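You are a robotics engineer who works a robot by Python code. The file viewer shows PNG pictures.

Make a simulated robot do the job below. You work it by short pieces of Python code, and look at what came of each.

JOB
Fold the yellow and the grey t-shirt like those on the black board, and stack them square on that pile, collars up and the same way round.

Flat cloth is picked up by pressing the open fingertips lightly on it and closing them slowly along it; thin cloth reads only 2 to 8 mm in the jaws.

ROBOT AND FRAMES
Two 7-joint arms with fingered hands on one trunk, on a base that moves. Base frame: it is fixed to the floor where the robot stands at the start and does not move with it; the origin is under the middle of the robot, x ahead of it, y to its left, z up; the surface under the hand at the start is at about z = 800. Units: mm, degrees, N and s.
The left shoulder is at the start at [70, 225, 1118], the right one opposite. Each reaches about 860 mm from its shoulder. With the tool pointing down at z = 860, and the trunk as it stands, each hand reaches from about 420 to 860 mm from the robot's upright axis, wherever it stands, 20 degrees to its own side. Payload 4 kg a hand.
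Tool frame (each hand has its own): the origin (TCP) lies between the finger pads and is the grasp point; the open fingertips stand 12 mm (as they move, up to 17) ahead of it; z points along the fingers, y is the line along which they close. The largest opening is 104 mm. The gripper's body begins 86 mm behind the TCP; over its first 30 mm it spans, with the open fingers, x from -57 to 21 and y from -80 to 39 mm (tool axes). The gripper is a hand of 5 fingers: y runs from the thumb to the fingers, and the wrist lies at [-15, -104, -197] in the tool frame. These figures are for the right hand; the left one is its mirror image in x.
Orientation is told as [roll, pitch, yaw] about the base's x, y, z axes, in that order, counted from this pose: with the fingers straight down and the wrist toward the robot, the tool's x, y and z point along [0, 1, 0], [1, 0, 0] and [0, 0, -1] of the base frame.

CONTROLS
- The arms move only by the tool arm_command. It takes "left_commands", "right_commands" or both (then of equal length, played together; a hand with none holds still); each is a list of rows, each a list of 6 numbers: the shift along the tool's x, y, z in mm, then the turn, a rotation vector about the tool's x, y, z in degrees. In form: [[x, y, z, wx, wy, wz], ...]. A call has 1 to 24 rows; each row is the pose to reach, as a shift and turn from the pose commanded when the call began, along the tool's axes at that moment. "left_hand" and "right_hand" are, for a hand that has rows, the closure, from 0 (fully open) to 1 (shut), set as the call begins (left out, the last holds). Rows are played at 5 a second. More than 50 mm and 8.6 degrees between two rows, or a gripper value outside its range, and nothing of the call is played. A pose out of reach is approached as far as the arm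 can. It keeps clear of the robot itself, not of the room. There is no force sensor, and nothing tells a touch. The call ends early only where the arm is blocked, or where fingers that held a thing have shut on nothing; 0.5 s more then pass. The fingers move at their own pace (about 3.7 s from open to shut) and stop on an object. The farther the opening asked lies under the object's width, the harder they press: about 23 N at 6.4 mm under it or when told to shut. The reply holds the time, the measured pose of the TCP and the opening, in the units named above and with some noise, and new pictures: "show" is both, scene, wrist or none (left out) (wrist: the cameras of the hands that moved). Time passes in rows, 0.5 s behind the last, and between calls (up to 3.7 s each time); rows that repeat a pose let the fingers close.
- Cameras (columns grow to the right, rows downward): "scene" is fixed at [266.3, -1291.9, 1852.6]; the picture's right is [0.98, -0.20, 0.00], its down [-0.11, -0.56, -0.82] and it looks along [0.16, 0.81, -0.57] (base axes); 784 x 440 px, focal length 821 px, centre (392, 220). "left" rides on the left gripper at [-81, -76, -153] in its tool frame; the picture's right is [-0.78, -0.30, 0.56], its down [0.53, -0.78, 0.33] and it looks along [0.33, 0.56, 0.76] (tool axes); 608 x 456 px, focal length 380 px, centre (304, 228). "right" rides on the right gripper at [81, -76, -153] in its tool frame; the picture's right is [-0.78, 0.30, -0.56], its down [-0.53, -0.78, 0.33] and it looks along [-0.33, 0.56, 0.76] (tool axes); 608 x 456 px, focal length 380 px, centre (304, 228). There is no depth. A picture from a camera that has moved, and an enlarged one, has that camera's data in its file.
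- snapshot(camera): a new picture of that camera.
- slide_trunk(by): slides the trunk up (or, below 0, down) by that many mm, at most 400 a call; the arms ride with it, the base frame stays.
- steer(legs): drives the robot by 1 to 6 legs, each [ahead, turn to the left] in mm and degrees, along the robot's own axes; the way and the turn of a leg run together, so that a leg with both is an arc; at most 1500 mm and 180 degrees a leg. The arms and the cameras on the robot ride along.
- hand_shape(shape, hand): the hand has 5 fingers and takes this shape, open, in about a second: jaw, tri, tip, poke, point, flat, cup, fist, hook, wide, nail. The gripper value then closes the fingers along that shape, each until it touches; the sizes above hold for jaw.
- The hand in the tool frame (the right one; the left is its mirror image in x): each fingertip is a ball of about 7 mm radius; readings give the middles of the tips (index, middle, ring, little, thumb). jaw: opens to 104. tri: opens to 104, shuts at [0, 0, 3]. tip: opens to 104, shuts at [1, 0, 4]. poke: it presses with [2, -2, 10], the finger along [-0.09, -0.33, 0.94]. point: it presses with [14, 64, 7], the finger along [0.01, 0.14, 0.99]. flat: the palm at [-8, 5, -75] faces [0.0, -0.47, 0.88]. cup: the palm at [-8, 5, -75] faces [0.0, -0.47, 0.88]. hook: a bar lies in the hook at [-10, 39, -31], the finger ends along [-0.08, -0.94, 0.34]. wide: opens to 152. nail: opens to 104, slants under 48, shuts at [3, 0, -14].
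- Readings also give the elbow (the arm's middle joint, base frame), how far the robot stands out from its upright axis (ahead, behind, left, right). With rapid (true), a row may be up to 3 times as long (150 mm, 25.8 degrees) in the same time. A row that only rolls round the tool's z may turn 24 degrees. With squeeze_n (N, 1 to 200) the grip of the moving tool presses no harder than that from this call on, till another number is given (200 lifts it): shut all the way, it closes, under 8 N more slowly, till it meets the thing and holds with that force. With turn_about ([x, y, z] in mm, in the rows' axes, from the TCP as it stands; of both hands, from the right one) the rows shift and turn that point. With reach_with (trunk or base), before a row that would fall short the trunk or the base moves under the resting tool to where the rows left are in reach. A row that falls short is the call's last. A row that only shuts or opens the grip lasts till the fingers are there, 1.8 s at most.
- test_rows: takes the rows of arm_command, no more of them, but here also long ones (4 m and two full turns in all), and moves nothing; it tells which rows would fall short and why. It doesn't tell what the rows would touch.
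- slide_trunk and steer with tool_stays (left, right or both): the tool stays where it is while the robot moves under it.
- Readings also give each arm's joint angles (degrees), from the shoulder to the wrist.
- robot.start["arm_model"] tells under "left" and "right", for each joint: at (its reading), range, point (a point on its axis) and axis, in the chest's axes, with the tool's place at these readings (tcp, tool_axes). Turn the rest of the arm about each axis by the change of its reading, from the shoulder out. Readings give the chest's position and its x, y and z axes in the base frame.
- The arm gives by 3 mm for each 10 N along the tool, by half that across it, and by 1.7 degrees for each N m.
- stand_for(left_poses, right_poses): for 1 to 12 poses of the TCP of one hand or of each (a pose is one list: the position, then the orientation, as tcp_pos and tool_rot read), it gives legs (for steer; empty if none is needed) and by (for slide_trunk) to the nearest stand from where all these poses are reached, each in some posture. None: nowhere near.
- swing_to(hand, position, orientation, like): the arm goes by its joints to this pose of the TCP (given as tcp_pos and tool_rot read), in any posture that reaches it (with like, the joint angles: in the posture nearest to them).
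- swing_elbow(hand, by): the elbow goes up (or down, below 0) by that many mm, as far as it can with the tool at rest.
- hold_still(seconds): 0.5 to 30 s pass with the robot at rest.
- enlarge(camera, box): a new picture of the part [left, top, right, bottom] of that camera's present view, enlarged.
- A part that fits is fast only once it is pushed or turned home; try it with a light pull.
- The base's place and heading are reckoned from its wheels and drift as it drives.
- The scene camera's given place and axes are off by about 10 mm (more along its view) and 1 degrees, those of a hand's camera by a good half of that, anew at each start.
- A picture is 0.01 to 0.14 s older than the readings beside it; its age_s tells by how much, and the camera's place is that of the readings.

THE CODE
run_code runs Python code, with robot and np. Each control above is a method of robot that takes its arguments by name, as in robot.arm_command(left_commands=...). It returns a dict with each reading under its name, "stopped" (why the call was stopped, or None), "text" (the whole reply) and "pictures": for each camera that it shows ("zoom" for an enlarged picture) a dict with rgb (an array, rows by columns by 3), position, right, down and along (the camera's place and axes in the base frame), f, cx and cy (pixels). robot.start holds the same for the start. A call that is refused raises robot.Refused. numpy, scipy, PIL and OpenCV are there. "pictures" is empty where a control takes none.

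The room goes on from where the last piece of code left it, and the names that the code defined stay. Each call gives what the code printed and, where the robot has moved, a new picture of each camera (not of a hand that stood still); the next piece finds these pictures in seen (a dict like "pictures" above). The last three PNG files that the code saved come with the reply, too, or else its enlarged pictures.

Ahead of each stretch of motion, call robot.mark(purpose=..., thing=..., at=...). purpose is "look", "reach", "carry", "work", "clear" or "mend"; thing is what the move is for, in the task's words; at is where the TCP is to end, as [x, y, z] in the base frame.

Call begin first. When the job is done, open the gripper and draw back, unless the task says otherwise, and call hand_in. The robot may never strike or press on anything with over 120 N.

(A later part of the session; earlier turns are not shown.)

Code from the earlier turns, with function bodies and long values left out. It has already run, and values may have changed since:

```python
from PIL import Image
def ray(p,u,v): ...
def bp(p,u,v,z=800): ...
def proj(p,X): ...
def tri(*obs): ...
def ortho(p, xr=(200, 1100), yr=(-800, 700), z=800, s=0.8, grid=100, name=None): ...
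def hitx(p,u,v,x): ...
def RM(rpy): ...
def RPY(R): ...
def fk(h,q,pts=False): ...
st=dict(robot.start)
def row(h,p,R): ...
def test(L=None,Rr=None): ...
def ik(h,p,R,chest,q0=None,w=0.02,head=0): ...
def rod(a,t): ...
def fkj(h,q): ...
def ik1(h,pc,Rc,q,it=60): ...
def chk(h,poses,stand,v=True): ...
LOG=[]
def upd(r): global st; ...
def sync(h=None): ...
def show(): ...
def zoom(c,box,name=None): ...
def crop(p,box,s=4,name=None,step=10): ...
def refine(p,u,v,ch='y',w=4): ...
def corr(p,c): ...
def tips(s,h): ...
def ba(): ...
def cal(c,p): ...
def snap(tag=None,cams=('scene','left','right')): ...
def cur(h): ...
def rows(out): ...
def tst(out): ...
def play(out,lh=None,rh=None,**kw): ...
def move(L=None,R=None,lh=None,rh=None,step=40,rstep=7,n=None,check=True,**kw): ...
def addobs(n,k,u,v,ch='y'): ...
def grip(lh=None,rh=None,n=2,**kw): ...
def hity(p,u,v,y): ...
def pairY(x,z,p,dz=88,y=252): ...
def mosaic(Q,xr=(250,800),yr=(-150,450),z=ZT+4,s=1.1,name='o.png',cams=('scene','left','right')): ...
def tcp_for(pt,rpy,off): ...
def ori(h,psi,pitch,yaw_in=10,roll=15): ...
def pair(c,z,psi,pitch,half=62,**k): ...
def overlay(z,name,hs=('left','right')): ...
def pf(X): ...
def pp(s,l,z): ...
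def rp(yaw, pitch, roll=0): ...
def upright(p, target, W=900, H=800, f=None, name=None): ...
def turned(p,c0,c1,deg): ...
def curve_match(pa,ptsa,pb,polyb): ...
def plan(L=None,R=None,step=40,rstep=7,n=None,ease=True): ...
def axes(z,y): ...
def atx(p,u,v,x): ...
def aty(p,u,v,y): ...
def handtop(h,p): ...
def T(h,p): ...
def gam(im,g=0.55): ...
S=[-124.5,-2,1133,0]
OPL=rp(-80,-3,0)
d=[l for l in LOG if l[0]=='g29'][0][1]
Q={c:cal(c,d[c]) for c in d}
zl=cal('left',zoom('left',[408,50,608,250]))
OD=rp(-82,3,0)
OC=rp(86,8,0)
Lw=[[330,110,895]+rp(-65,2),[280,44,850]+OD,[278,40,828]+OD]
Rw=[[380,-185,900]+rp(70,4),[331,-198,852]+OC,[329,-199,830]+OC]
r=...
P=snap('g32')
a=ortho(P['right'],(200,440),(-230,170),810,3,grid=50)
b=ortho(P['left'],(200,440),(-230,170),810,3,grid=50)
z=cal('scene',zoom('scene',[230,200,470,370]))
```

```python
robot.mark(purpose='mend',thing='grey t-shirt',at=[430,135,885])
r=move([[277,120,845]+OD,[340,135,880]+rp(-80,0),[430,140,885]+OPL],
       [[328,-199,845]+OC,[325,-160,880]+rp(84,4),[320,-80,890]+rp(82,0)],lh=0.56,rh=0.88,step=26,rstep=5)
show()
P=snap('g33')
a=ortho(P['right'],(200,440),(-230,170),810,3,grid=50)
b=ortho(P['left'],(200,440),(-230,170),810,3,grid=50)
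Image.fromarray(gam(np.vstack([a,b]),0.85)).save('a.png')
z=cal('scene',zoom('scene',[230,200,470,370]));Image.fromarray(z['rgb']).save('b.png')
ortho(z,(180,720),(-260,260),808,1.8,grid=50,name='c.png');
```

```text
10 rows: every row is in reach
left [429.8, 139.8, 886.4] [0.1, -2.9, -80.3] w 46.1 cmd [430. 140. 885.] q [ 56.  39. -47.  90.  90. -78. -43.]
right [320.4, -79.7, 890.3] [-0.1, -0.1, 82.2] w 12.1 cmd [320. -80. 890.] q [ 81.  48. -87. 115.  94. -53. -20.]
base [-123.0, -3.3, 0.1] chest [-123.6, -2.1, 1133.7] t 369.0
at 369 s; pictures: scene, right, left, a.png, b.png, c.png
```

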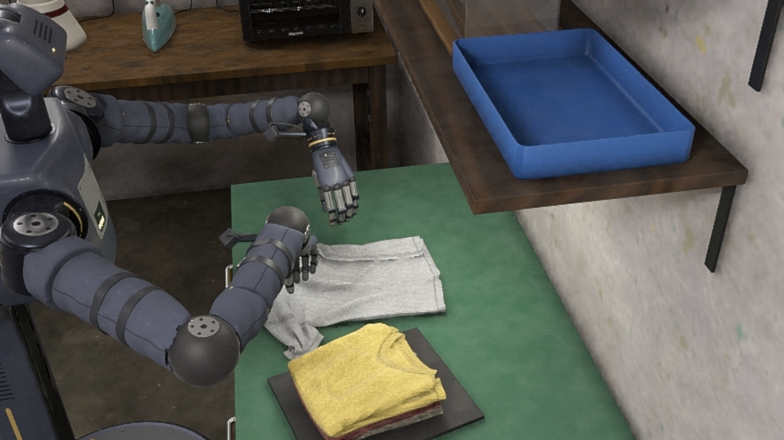

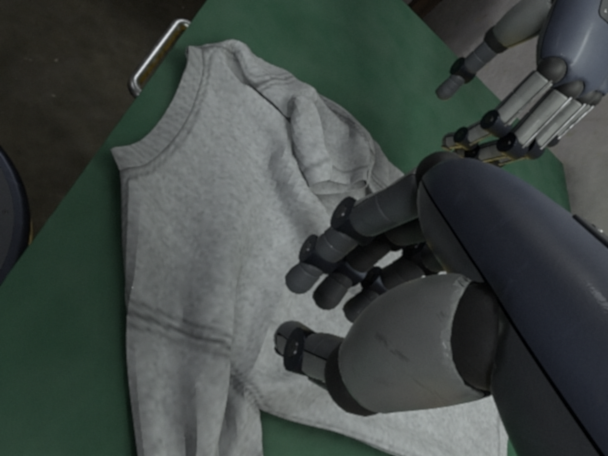

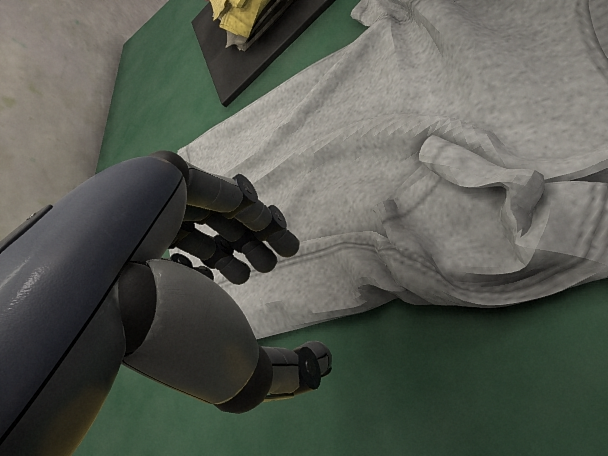

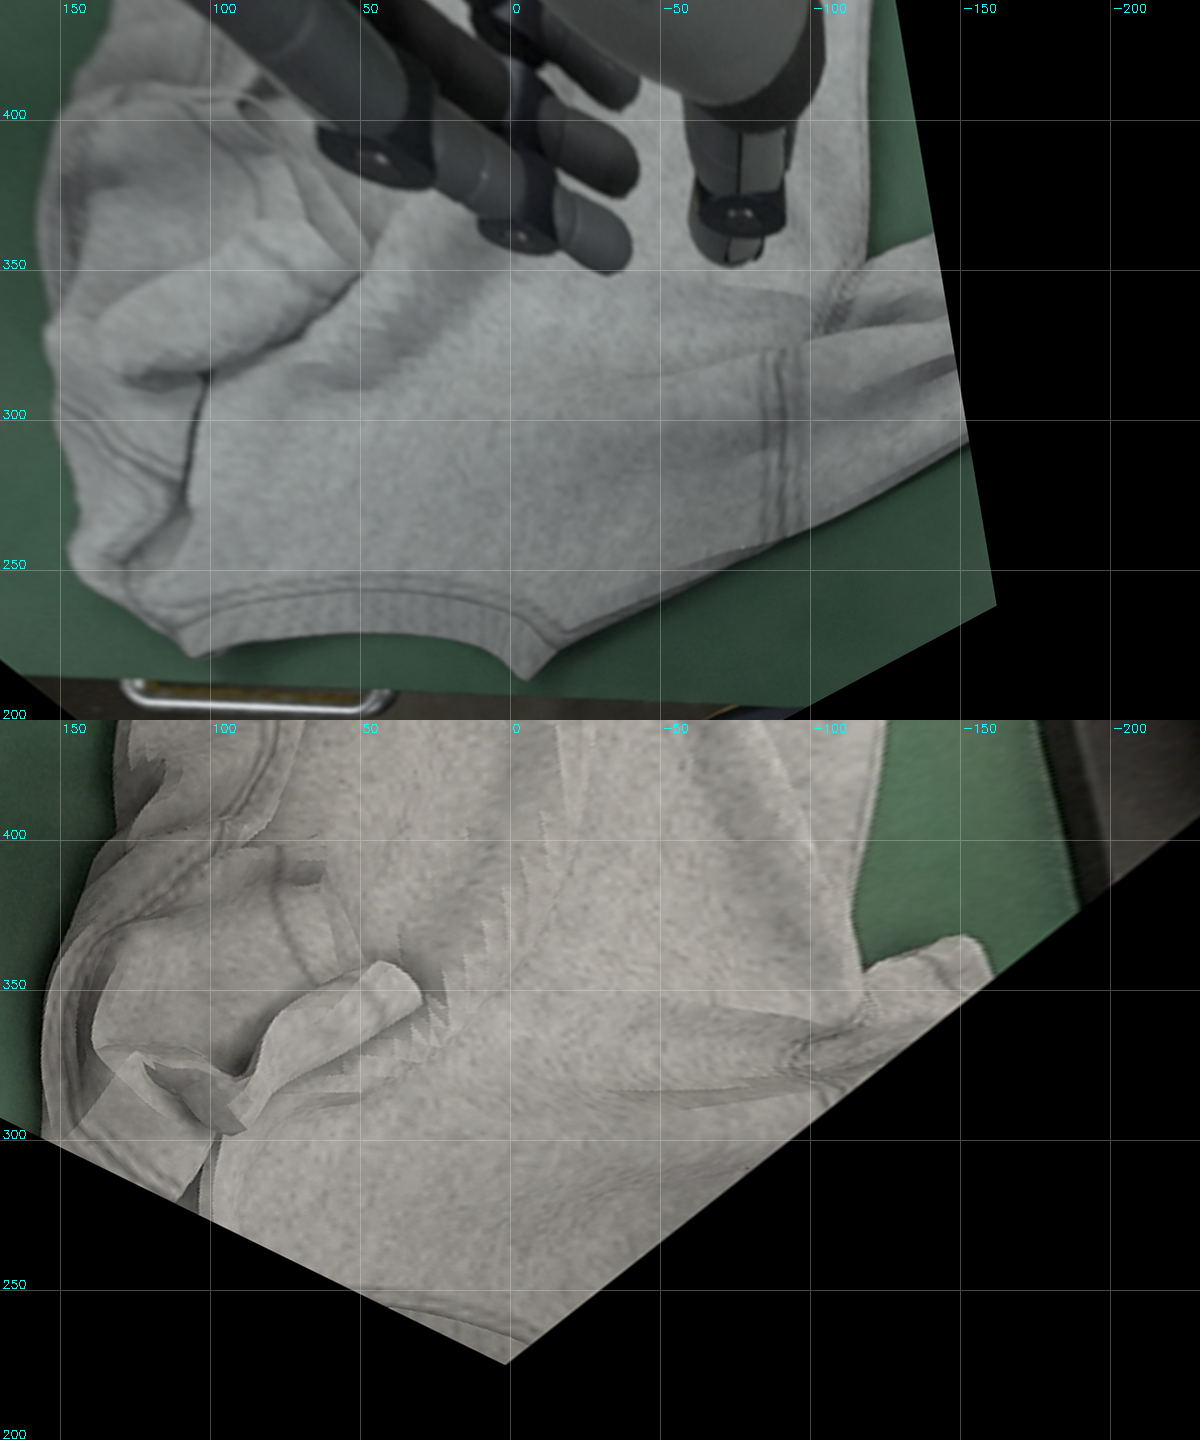

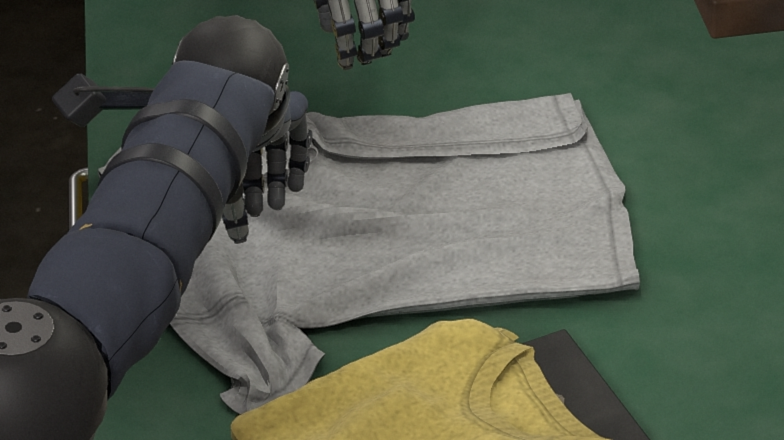

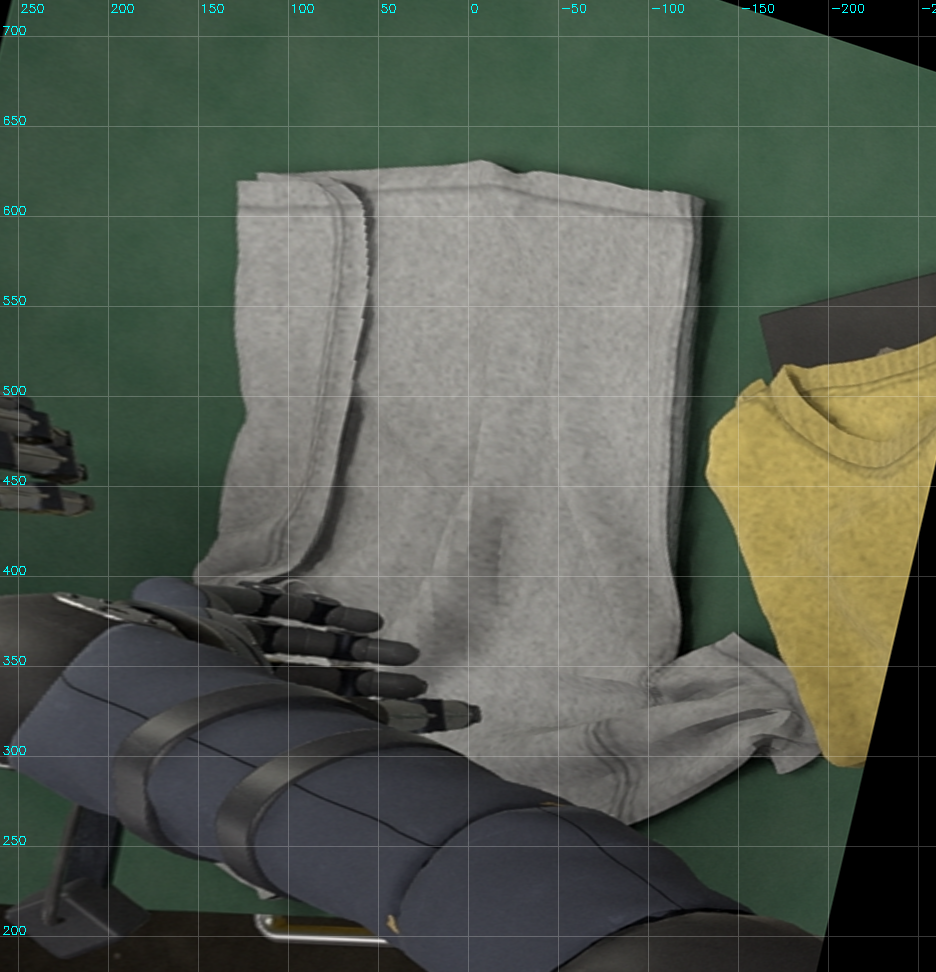

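```python
OPR=rp(84,-2,0);OSL=rp(-70,1,11)
Lw=[[520,80,870]+rp(-73,0,7),[572,52,835]+OSL,[572,52,811.5]+OSL]
Rw=[[282,30,872]+rp(83,-1),[267,64,838]+OPR,[267,64,810]+OPR]
chk('left',[[614,49,811]+OSL],S)
robot.mark(purpose='mend',thing='grey t-shirt',at=[614,49,812])
r=move(Lw,Rw,lh=0.15,rh=0.15,step=20,rstep=5)
show();print(tips(st,'left').round(0),tips(st,'right').round(0))
if r: r=move([[612,50,811.5]+OSL],None,step=8,check=False)
show()
P=snap('g34')
z=cal('scene',zoom('scene',[230,200,470,370]));Image.fromarray(z['rgb']).save('b.png')
ortho(z,(180,720),(-260,260),808,1.8,grid=50,name='c.png');
```

```text
l [614, 49, 811, np.float64(10.999999999999996), np.float64(1.0000000000000142), np.float64(-70.00000000000003)] margin 26 [ 72.   4. -60.  28.  82. -57. -62.] el [ 263.  227. 1040.] wr [ 558.  136. 1009.]
13 rows: every row is in reach
left [571.0, 52.1, 814.1] [10.8, 0.8, -70.2] w 86.2 cmd [572.   52.  811.5] q [ 64.  14. -57.  54.  72. -60. -47.]
right [267.6, 64.8, 813.1] [-0.3, -2.0, 83.7] w 87.4 cmd [267.  64. 810.] q [ 73.  26. -95. 112.  68. -46.   5.]
base [-123.0, -3.3, 0.1] chest [-124.6, -2.1, 1133.5] t 371.9
[[583.   3. 808.]
 [599.   8. 811.]
 [615.  13. 819.]
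 [624.  16. 837.]
 [554. 101. 813.]] [[267. 116. 811.]
 [285. 114. 811.]
 [301. 113. 815.]
 [316. 111. 831.]
 [263.  12. 808.]]
left [610.8, 49.5, 814.3] [10.7, 0.8, -70.2] w 88.2 cmd [612.   50.  811.5] q [ 70.   4. -54.  31.  75. -59. -61.]
right [267.6, 64.7, 813.3] [-0.3, -1.7, 83.7] w 84.0 cmd [267.  64. 810.] q [ 73.  26. -95. 112.  68. -46.   5.]
base [-123.0, -3.3, 0.1] chest [-124.4, -2.0, 1133.3] t 373.9
at 374 s; pictures: scene, right, left, b.png, c.png
```

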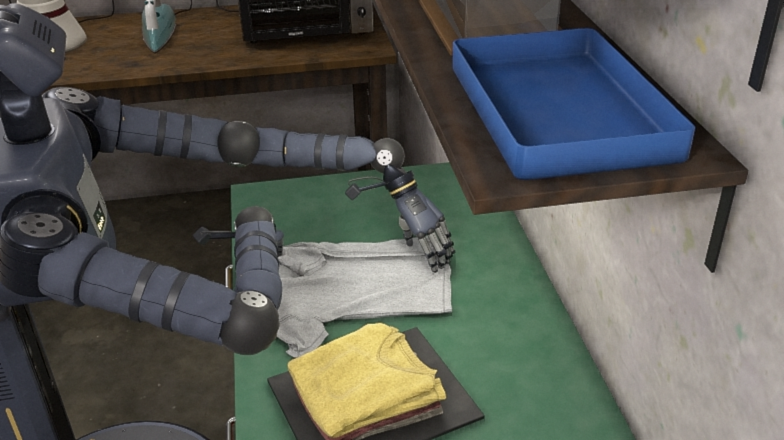

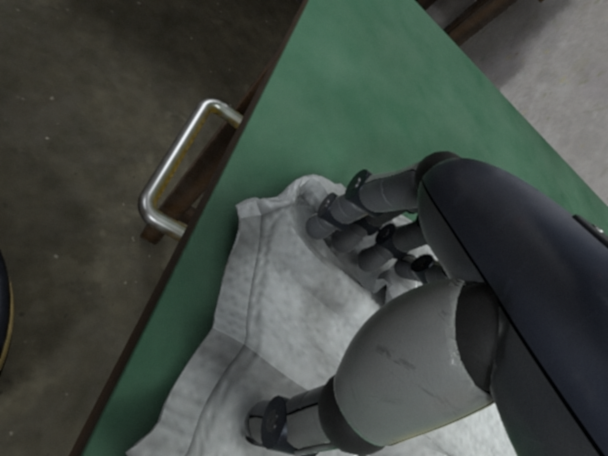

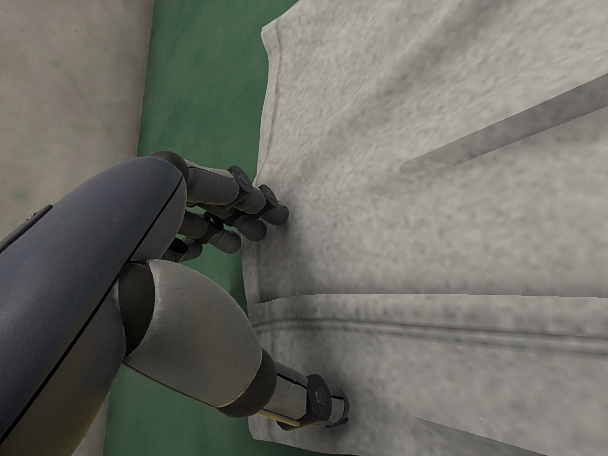

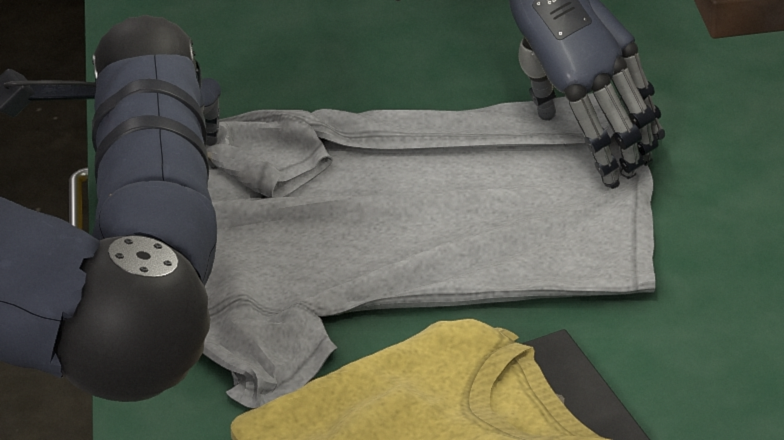

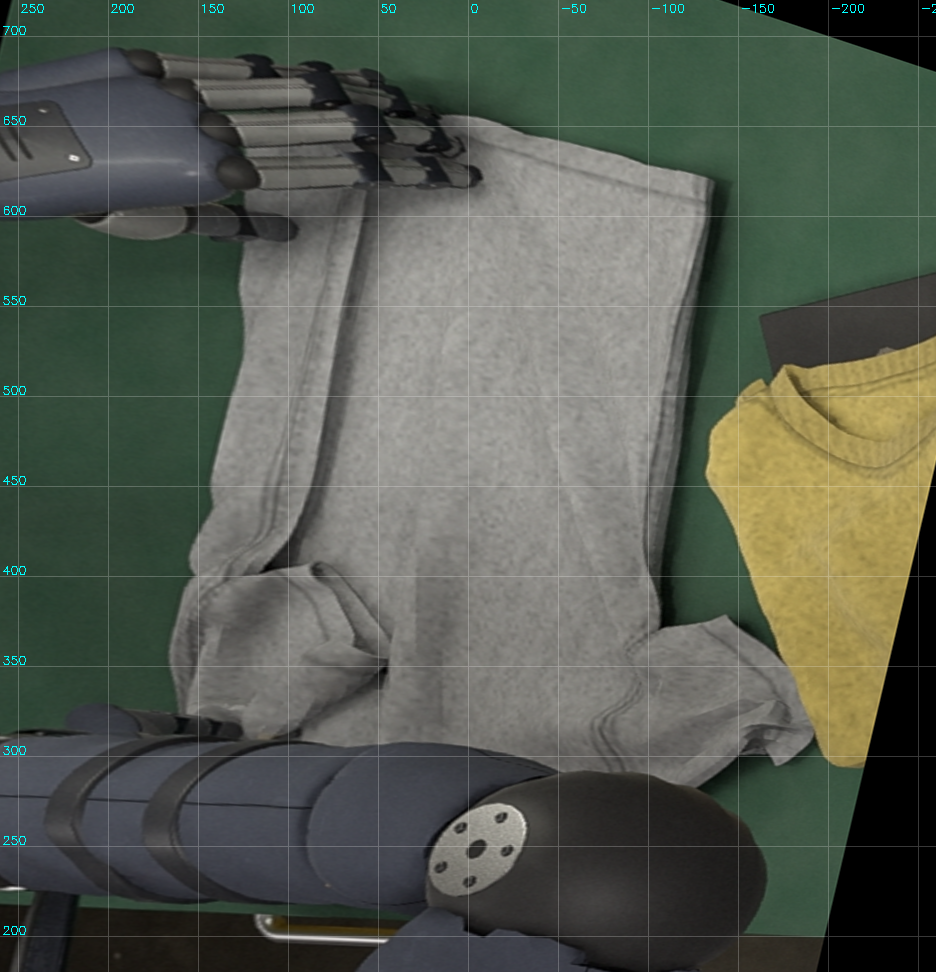

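```python
ON=rp(85,0,0)
robot.mark(purpose='mend',thing='grey t-shirt',at=[348,90,817])
r=move(None,[[268,64,840]+OPR,[320,82,862]+ON,[348,92,850]+ON],rh=0.1,step=20,check=False)
r=move(None,[[349,92,846]+ON],rh=0.74,n=5,check=False)
show();print(tips(st,'right').round(0))
P=snap('g35')
a=ortho(P['right'],(200,440),(-80,200),815,3,grid=50)
Image.fromarray(gam(a,0.85)).save('a.png')
```

```text
left [611.2, 49.9, 813.7] [10.9, 0.9, -70.2] w 85.2 cmd [612.   50.  811.5] q [ 70.   4. -54.  31.  75. -59. -60.]
right [349.6, 92.0, 847.0] [0.1, 0.1, 85.0] w 26.7 cmd [349.  92. 846.] q [ 78.  18. -90.  93.  86. -51. -12.]
base [-123.0, -3.3, 0.1] chest [-123.9, -2.0, 1133.6] t 378.6
[[345. 114. 843.]
 [363. 112. 843.]
 [378. 111. 847.]
 [395. 112. 859.]
 [348.  70. 844.]]
at 379 s; pictures: scene, right, left, a.png
```

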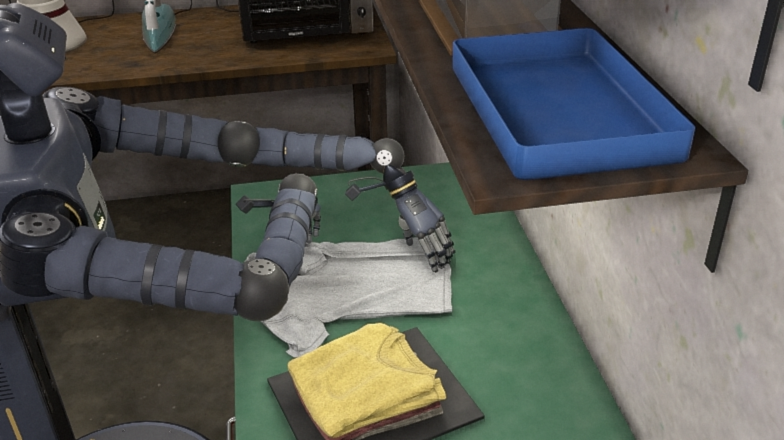

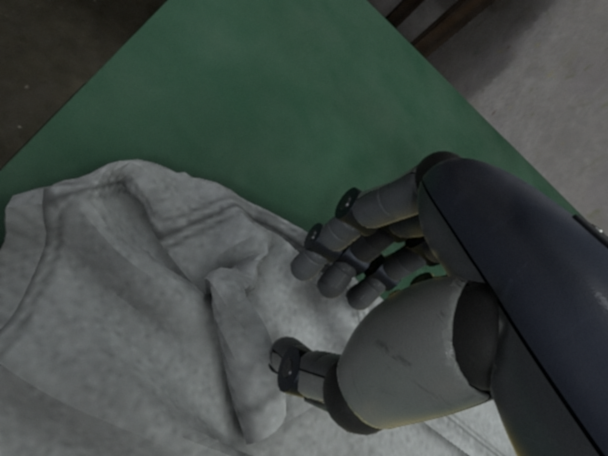

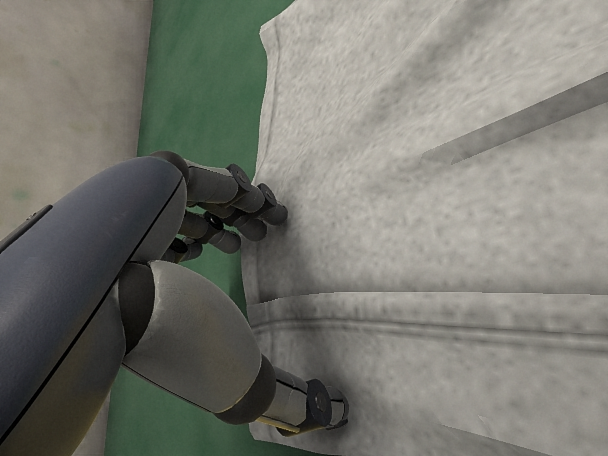

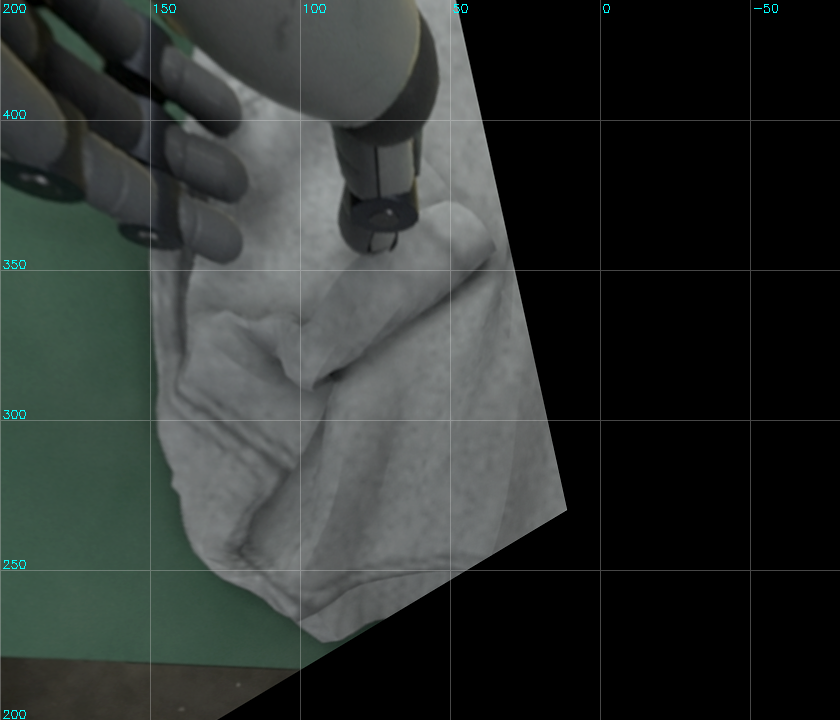

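```python
robot.mark(purpose='mend',thing='grey t-shirt',at=[338,12,826])
r=move(None,[[352,70,832]+ON,[352,67,818]+ON],n=4,check=False)
r=move(None,[[352,68,818]+ON],rh=1,n=6,check=False,squeeze_n=12)
if r: r=move(None,[[350,60,836]+ON,[343,32,838]+ON,[338,12,828]+ON],step=11,check=False)
show()
P=snap('g36')
a=ortho(P['right'],(200,440),(-80,200),812,3,grid=50)
Image.fromarray(gam(a,0.85)).save('a.png')
z=cal('scene',zoom('scene',[230,200,470,370]));Image.fromarray(z['rgb']).save('b.png')
ortho(z,(180,720),(-260,260),808,1.8,grid=50,name='c.png');
```

```text
left [611.2, 49.2, 814.5] [11.0, 0.8, -70.2] w 66.0 cmd [612.   50.  811.5] q [ 70.   4. -54.  31.  75. -59. -60.]
right [338.4, 12.2, 828.8] [0.0, 0.1, 85.0] w 0.0 cmd [338.  12. 828.] q [ 76.  31. -91. 102.  87. -49. -17.]
base [-123.0, -3.3, 0.1] chest [-124.1, -2.1, 1132.8] t 385.1
at 385 s; pictures: scene, right, left, a.png, b.png, c.png
```

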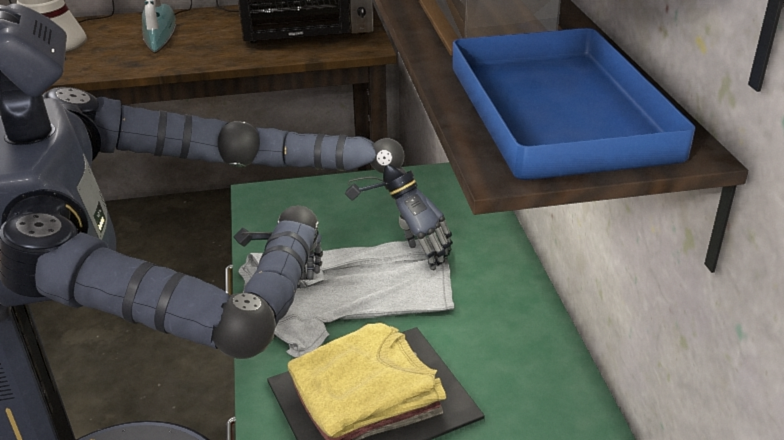

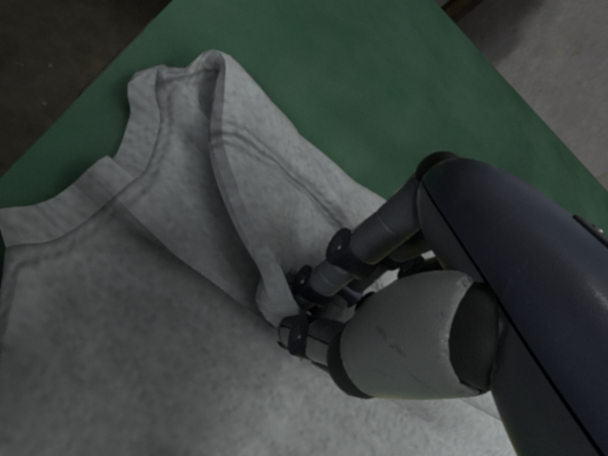

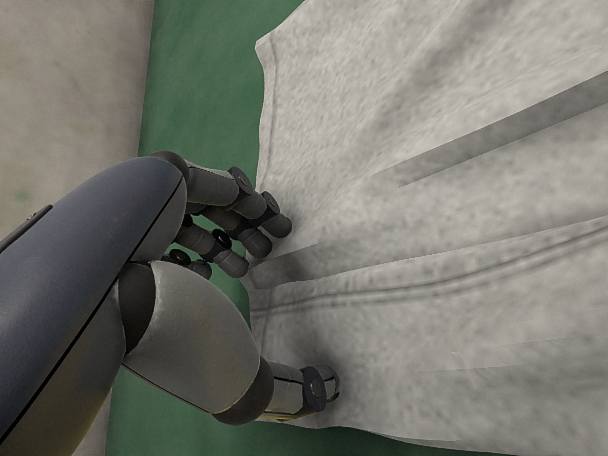

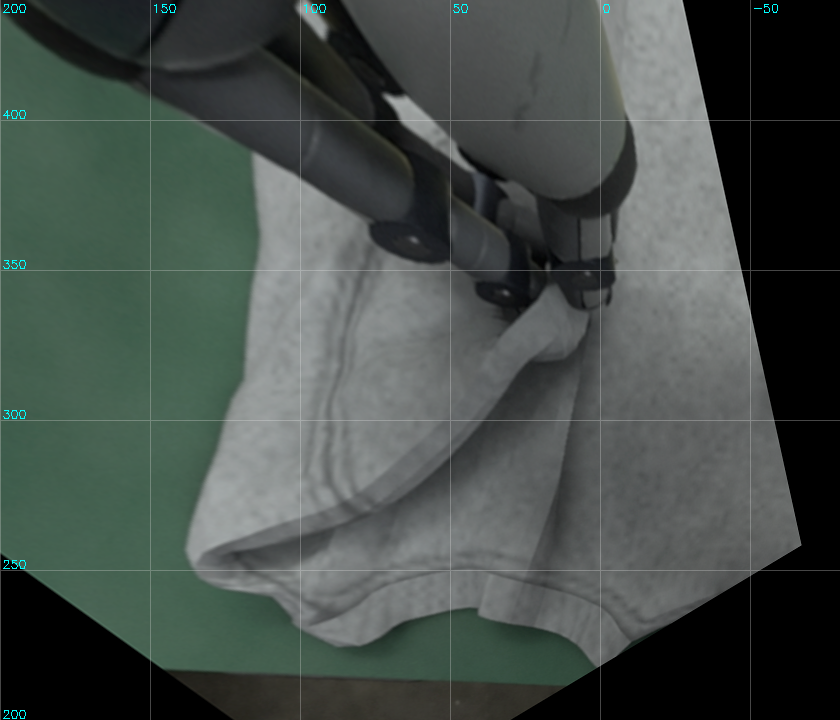

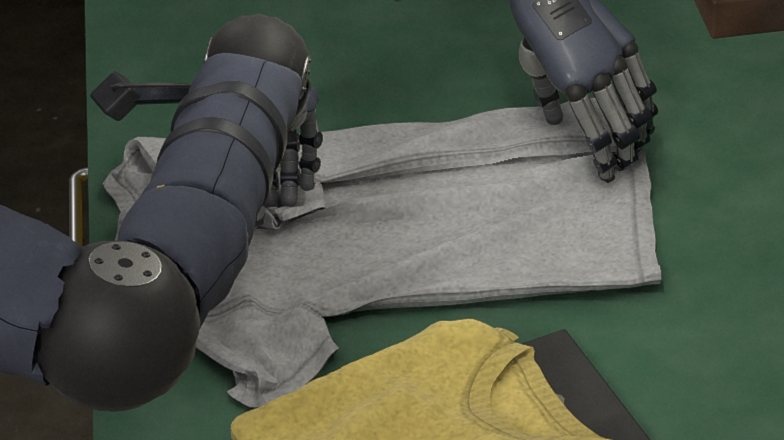

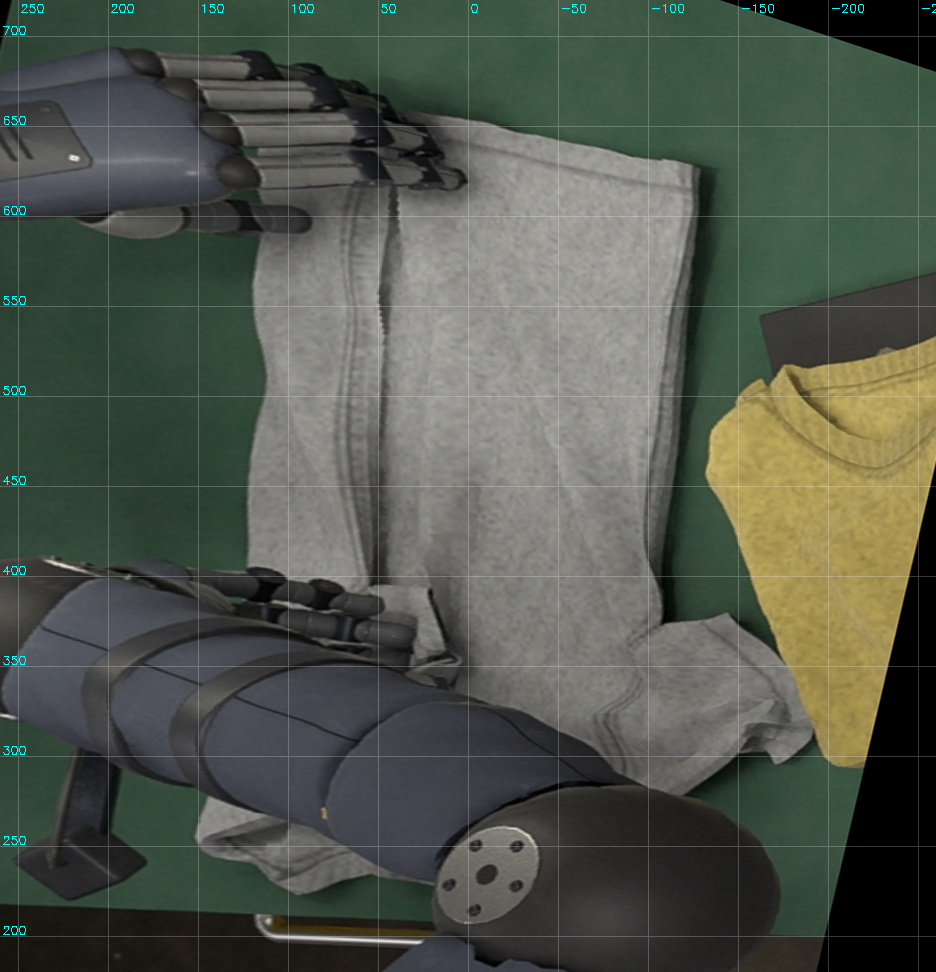

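```python
robot.mark(purpose='clear',thing='grey t-shirt',at=[325,-50,860])
r=move([[612,50,812]+OSL,[612,50,812]+OSL,[611,50,816]+OSL,[590,55,862]+rp(-72,0,8)],
       [[338,8,824]+ON,[335,-20,821]+rp(85,3),[332,-48,821]+rp(85,3),[315,-55,862]+rp(85,0)],lh=0.14,rh=0.82,step=10,rstep=3,squeeze_n=40)
show()
P=snap('g37')
a=ortho(P['right'],(200,440),(-130,170),812,3,grid=50)
Image.fromarray(gam(a,0.85)).save('a.png')
z=cal('scene',zoom('scene',[230,200,470,370]));Image.fromarray(z['rgb']).save('b.png')
ortho(z,(180,720),(-260,260),808,1.8,grid=50,name='c.png');
```

```text
14 rows: every row is in reach
left [589.7, 54.8, 863.1] [8.0, -0.2, -72.2] w 87.6 cmd [590.  55. 862.] q [ 70.  10. -53.  44.  76. -67. -53.]
right [315.1, -53.8, 862.7] [0.0, -0.1, 85.0] w 20.2 cmd [315. -55. 862.] q [ 78.  44. -89. 113.  91. -51. -20.]
base [-123.0, -3.3, 0.1] chest [-123.6, -2.0, 1133.4] t 388.5
at 389 s; pictures: scene, right, left, a.png, b.png, c.png
```

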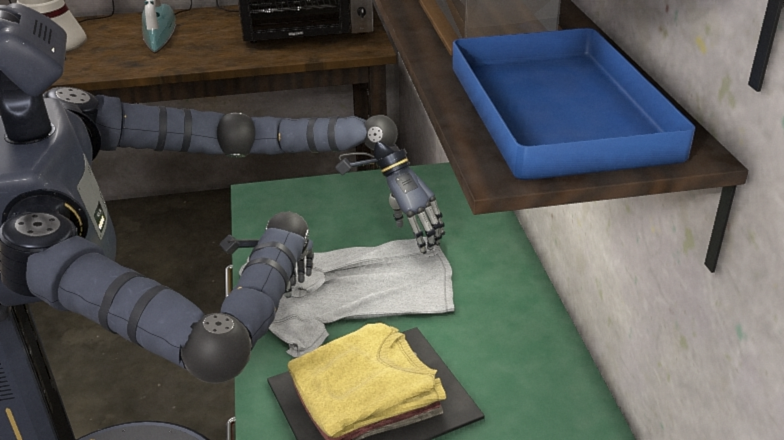

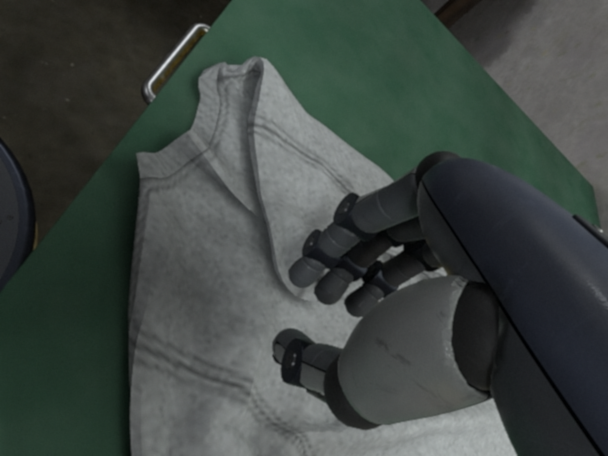

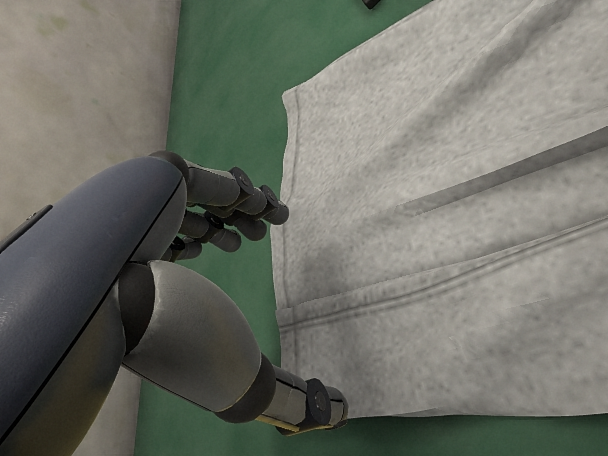

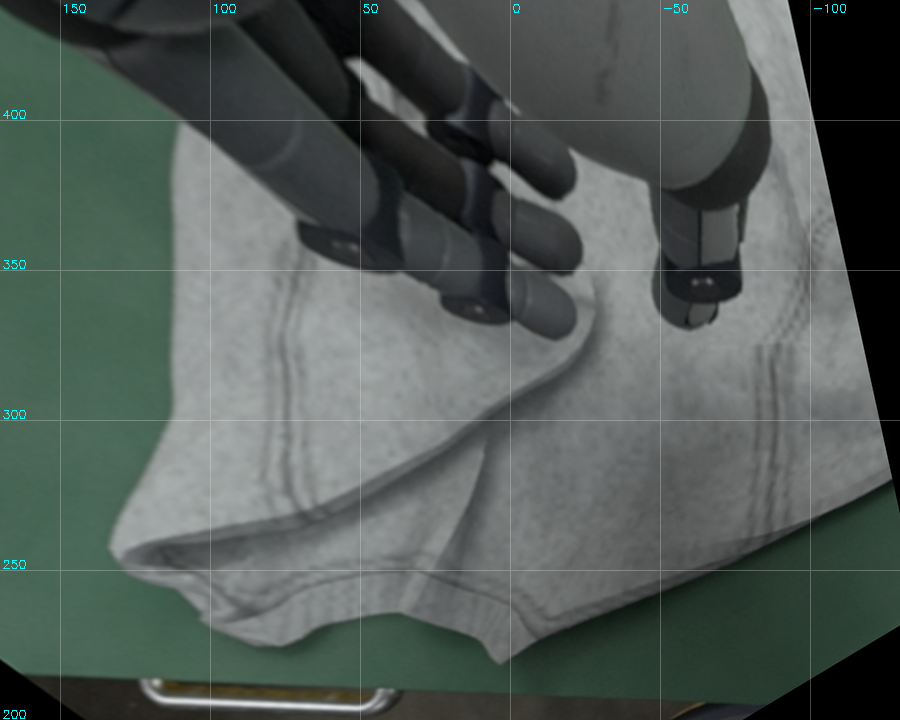

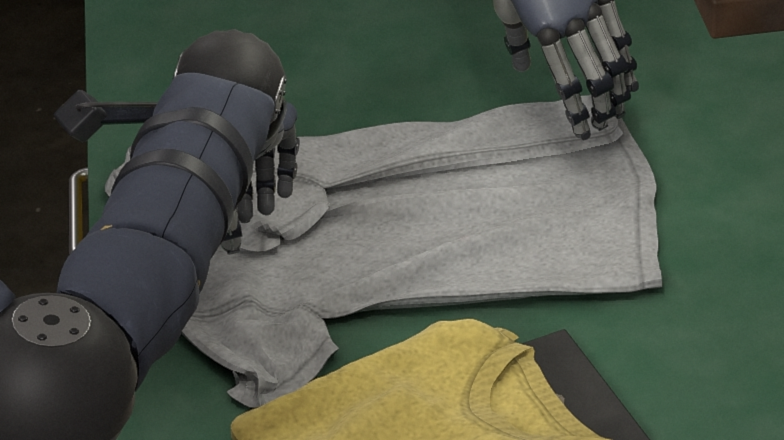

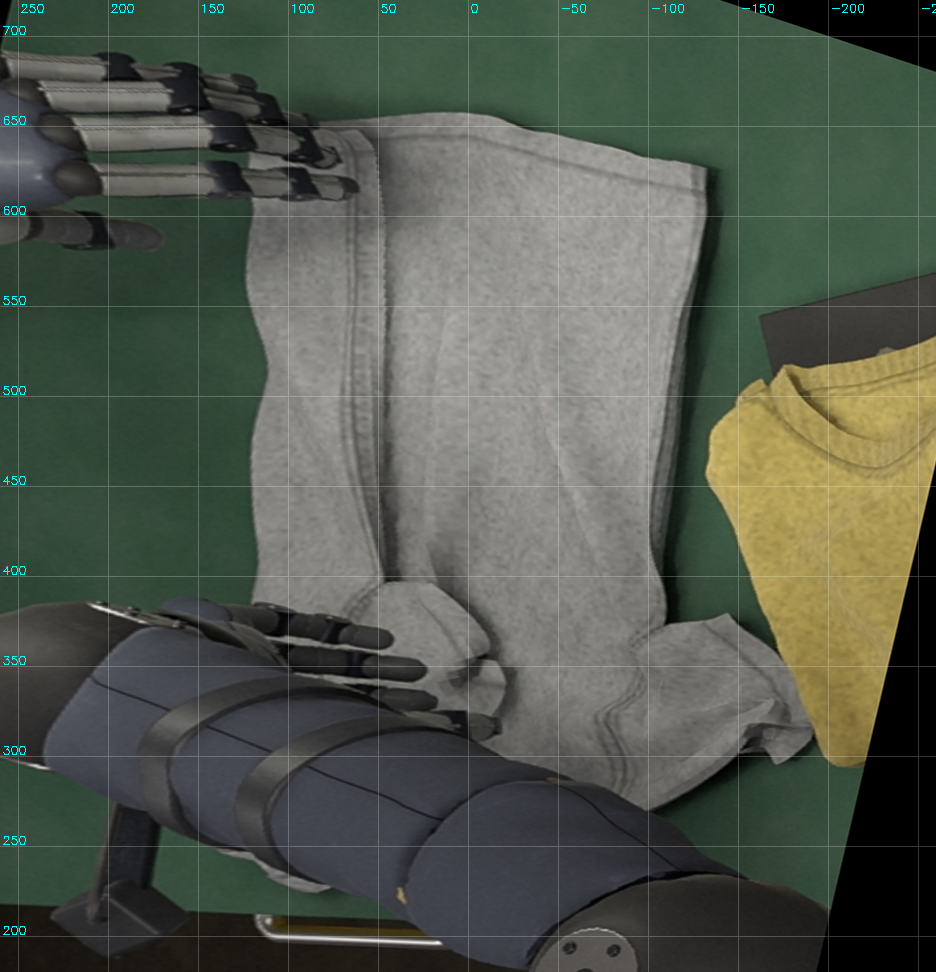

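```python
OPR=rp(85,0,0);OPL=rp(-80,0,0)
robot.mark(purpose='mend',thing='grey t-shirt',at=[328,102,813])
r=move([[420,78,862]+rp(-78,0,3),[332,82,840]+OPL,[328,82,813]+OPL],
       [[305,-58,852]+OPR,[296,-60,834]+OPR,[296,-60,810]+OPR],lh=0.74,rh=0.82,step=30,rstep=5)
show()
if r: r=move([[328,103,813]+OPL],None,step=7,check=False)
show()
P=snap('g38')
a=ortho(P['right'],(200,440),(-130,170),810,3,grid=50)
Image.fromarray(gam(a,0.85)).save('a.png')
z=cal('scene',zoom('scene',[230,200,470,370]));Image.fromarray(z['rgb']).save('b.png')
ortho(z,(180,720),(-260,260),808,1.8,grid=50,name='c.png');
```

```text
12 rows: every row is in reach
left [327.1, 82.6, 815.9] [0.1, -0.1, -79.9] w 27.5 cmd [328.  82. 813.] q [ 44.  41. -54. 110.  75. -69. -26.]
right [296.1, -58.7, 812.9] [-0.1, -0.2, 85.0] w 20.6 cmd [296. -60. 810.] q [ 73.  45. -93. 114.  85. -46. -20.]
base [-123.0, -3.3, 0.1] chest [-124.6, -1.9, 1134.1] t 391.4
left [327.2, 102.6, 815.5] [0.1, -0.2, -80.0] w 28.1 cmd [328. 103. 813.] q [ 43.  44. -53. 111.  78. -68. -29.]
right [296.1, -59.1, 813.2] [-0.1, -0.1, 84.9] w 19.0 cmd [296. -60. 810.] q [ 73.  45. -93. 114.  85. -46. -20.]
base [-123.0, -3.3, 0.1] chest [-124.5, -2.2, 1133.9] t 393.1
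at 393 s; pictures: scene, right, left, a.png, b.png, c.png
```

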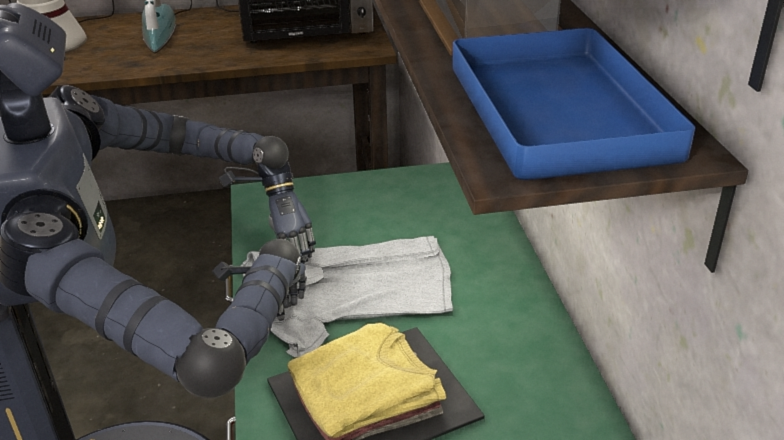

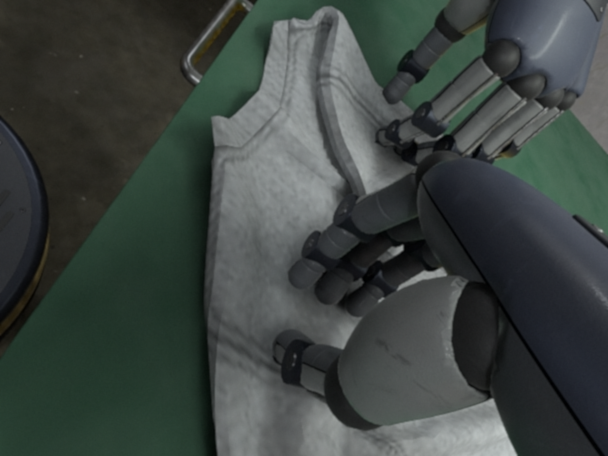

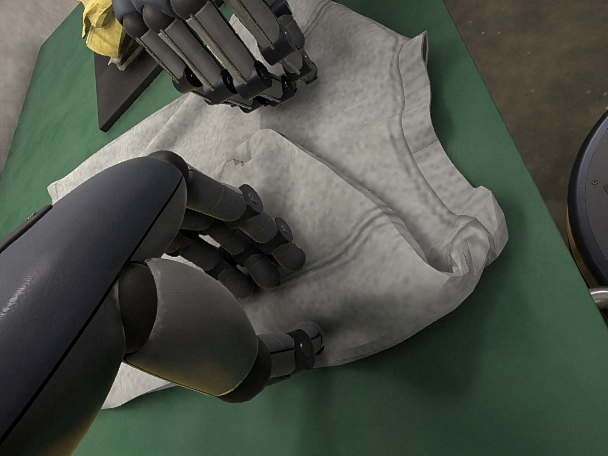

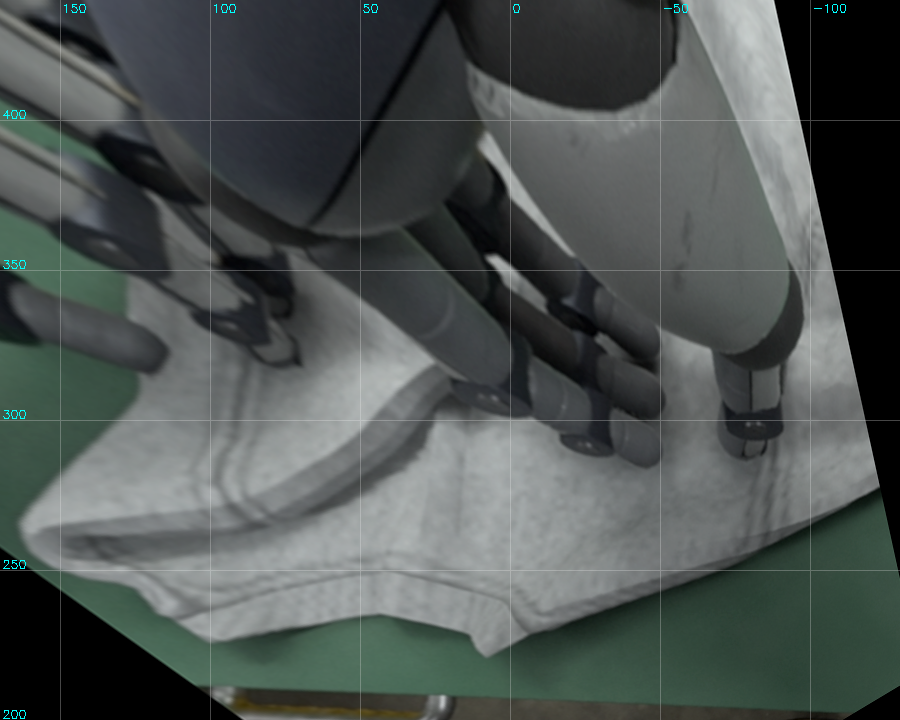

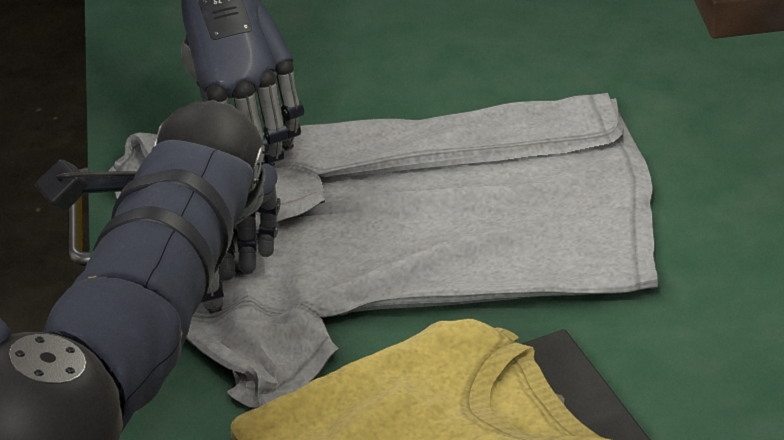

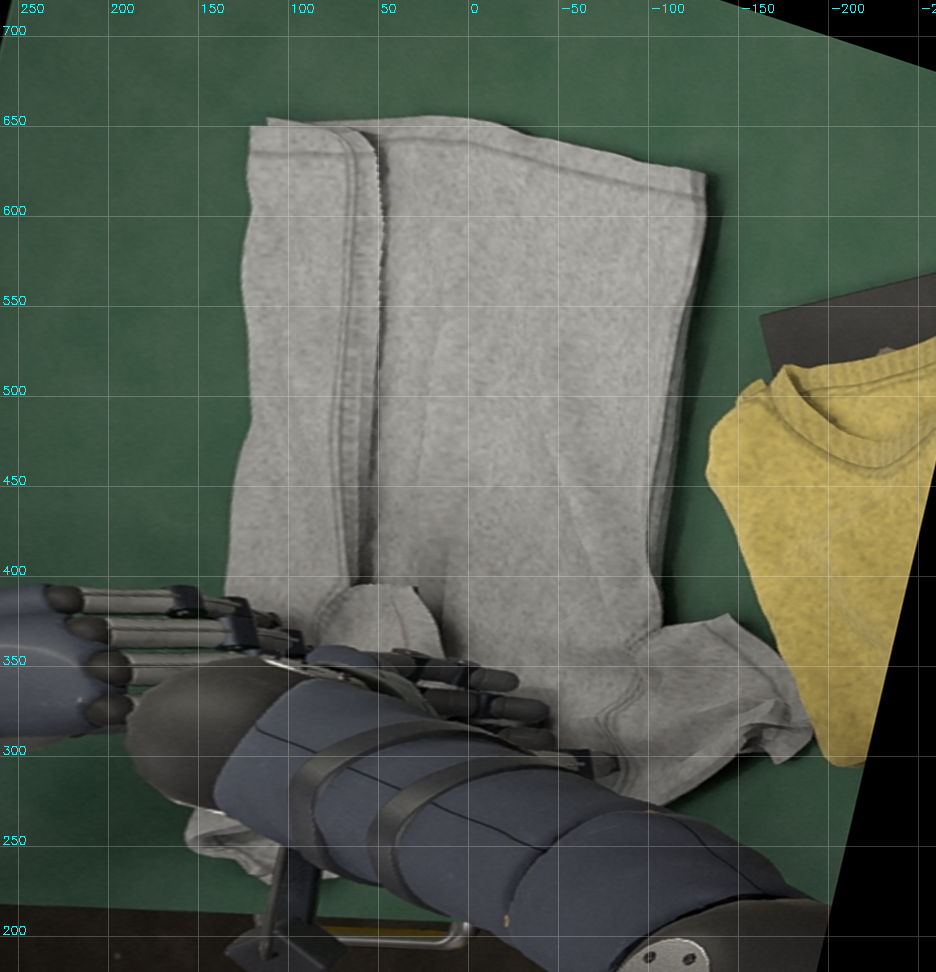

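```python
OF2=rp(78,-3,-15);ON2=rp(-84,0,0)
La=[[328,103,840]+OPL,[328,60,862]+rp(-82,0),[330,-90,858]+ON2,[333,-156,840]+ON2]
Ra=[[298,-60,842]+OPR,[420,-90,866]+rp(82,-1,-6),[590,-104,852]+OF2,[604,-107,832]+OF2]
chk('left',La,S);chk('right',Ra,S)
robot.mark(purpose='reach',thing='grey t-shirt',at=[604,-107,812])
r=move(La,Ra,lh=0.72,rh=0.72,step=28,rstep=5)
show();print(st['left_elbow'],st['right_elbow']);print(tips(st,'left').round(0),tips(st,'right').round(0))
P=snap('g39')
a=ortho(P['left'],(200,440),(-230,20),808,2.6,grid=50)
b=ortho(P['right'],(460,700),(-200,50),805,2.6,grid=50)
Image.fromarray(np.hstack([a,b])).save('b.png')
z=cal('scene',zoom('scene',[230,200,470,370]));Image.fromarray(z['rgb']).save('a.png')
```

```text
l [328, 103, 840, np.float64(0.0), np.float64(0.0), np.float64(-80.0)] margin 32 [ 58.  49. -68. 112.  85. -61. -25.] el [ 144.  461. 1019.] wr [ 325.  209. 1037.]
l [328, 60, 862, np.float64(0.0), np.float64(0.0), np.float64(-82.0)] margin 33 [ 63.  43. -70. 111.  84. -63. -20.] el [ 175.  433. 1023.] wr [ 328.  166. 1059.]
l [330, -90, 858, np.float64(0.0), np.float64(0.0), np.float64(-84.0)] margin 41 [ 67.  18. -76.  99.  75. -62.  -9.] el [ 241.  309. 1013.] wr [ 334.   16. 1055.]
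l [333, -156, 840, np.float64(0.0), np.float64(0.0), np.float64(-84.0)] margin 30 [ 67.   7. -78.  88.  71. -60.  -8.] el [ 250.  246. 1007.] wr [ 337.  -50. 1037.]
r [298, -60, 842, np.float64(0.0), np.float64(0.0), np.float64(85.0)] margin 29 [ 60.  44. -71. 115.  82. -61. -21.] el [ 165. -442. 1012.] wr [ 304. -165. 1039.]
r [420, -90, 866, np.float64(-5.999999999999996), np.float64(-1.0000000000000013), np.float64(82.0)] margin 49 [ 65.  39. -67.  95.  87. -63. -36.] el [ 190. -422. 1026.] wr [ 399. -196. 1062.]
r [590, -104, 852, np.float64(-15.000000000000002), np.float64(-2.9999999999999916), np.float64(77.99999999999999)] margin 43 [ 68.  20. -59.  52.  86. -60. -64.] el [ 243. -325. 1027.] wr [ 530. -208. 1041.]
r [604, -107, 832, np.float64(-15.000000000000002), np.float64(-2.9999999999999916), np.float64(77.99999999999999)] margin 39 [ 68.  16. -57.  43.  87. -60. -70.] el [ 248. -304. 1024.] wr [ 544. -211. 1021.]
17 rows: every row is in reach
left [332.0, -156.1, 841.5] [-0.1, 0.1, -84.0] w 29.8 cmd [ 333. -156.  840.] q [ 57.   4. -66.  89.  63. -71. -12.]
right [604.7, -106.7, 832.1] [-15.0, -3.0, 77.9] w 29.9 cmd [ 604. -107.  832.] q [ 75.  19. -78.  44. 105. -52. -71.]
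base [-123.0, -3.3, 0.1] chest [-123.7, -2.0, 1132.6] t 397.4
[228.0, 229.0, 960.0] [254.0, -317.0, 1055.0]
[[ 328. -179.  838.]
 [ 345. -177.  837.]
 [ 361. -177.  841.]
 [ 377. -175.  853.]
 [ 330. -133.  839.]] [[ 604.  -83.  828.]
 [ 622.  -87.  832.]
 [ 636.  -92.  841.]
 [ 647.  -92.  856.]
 [ 599. -129.  828.]]
at 397 s; pictures: scene, right, left, b.png, a.png
```

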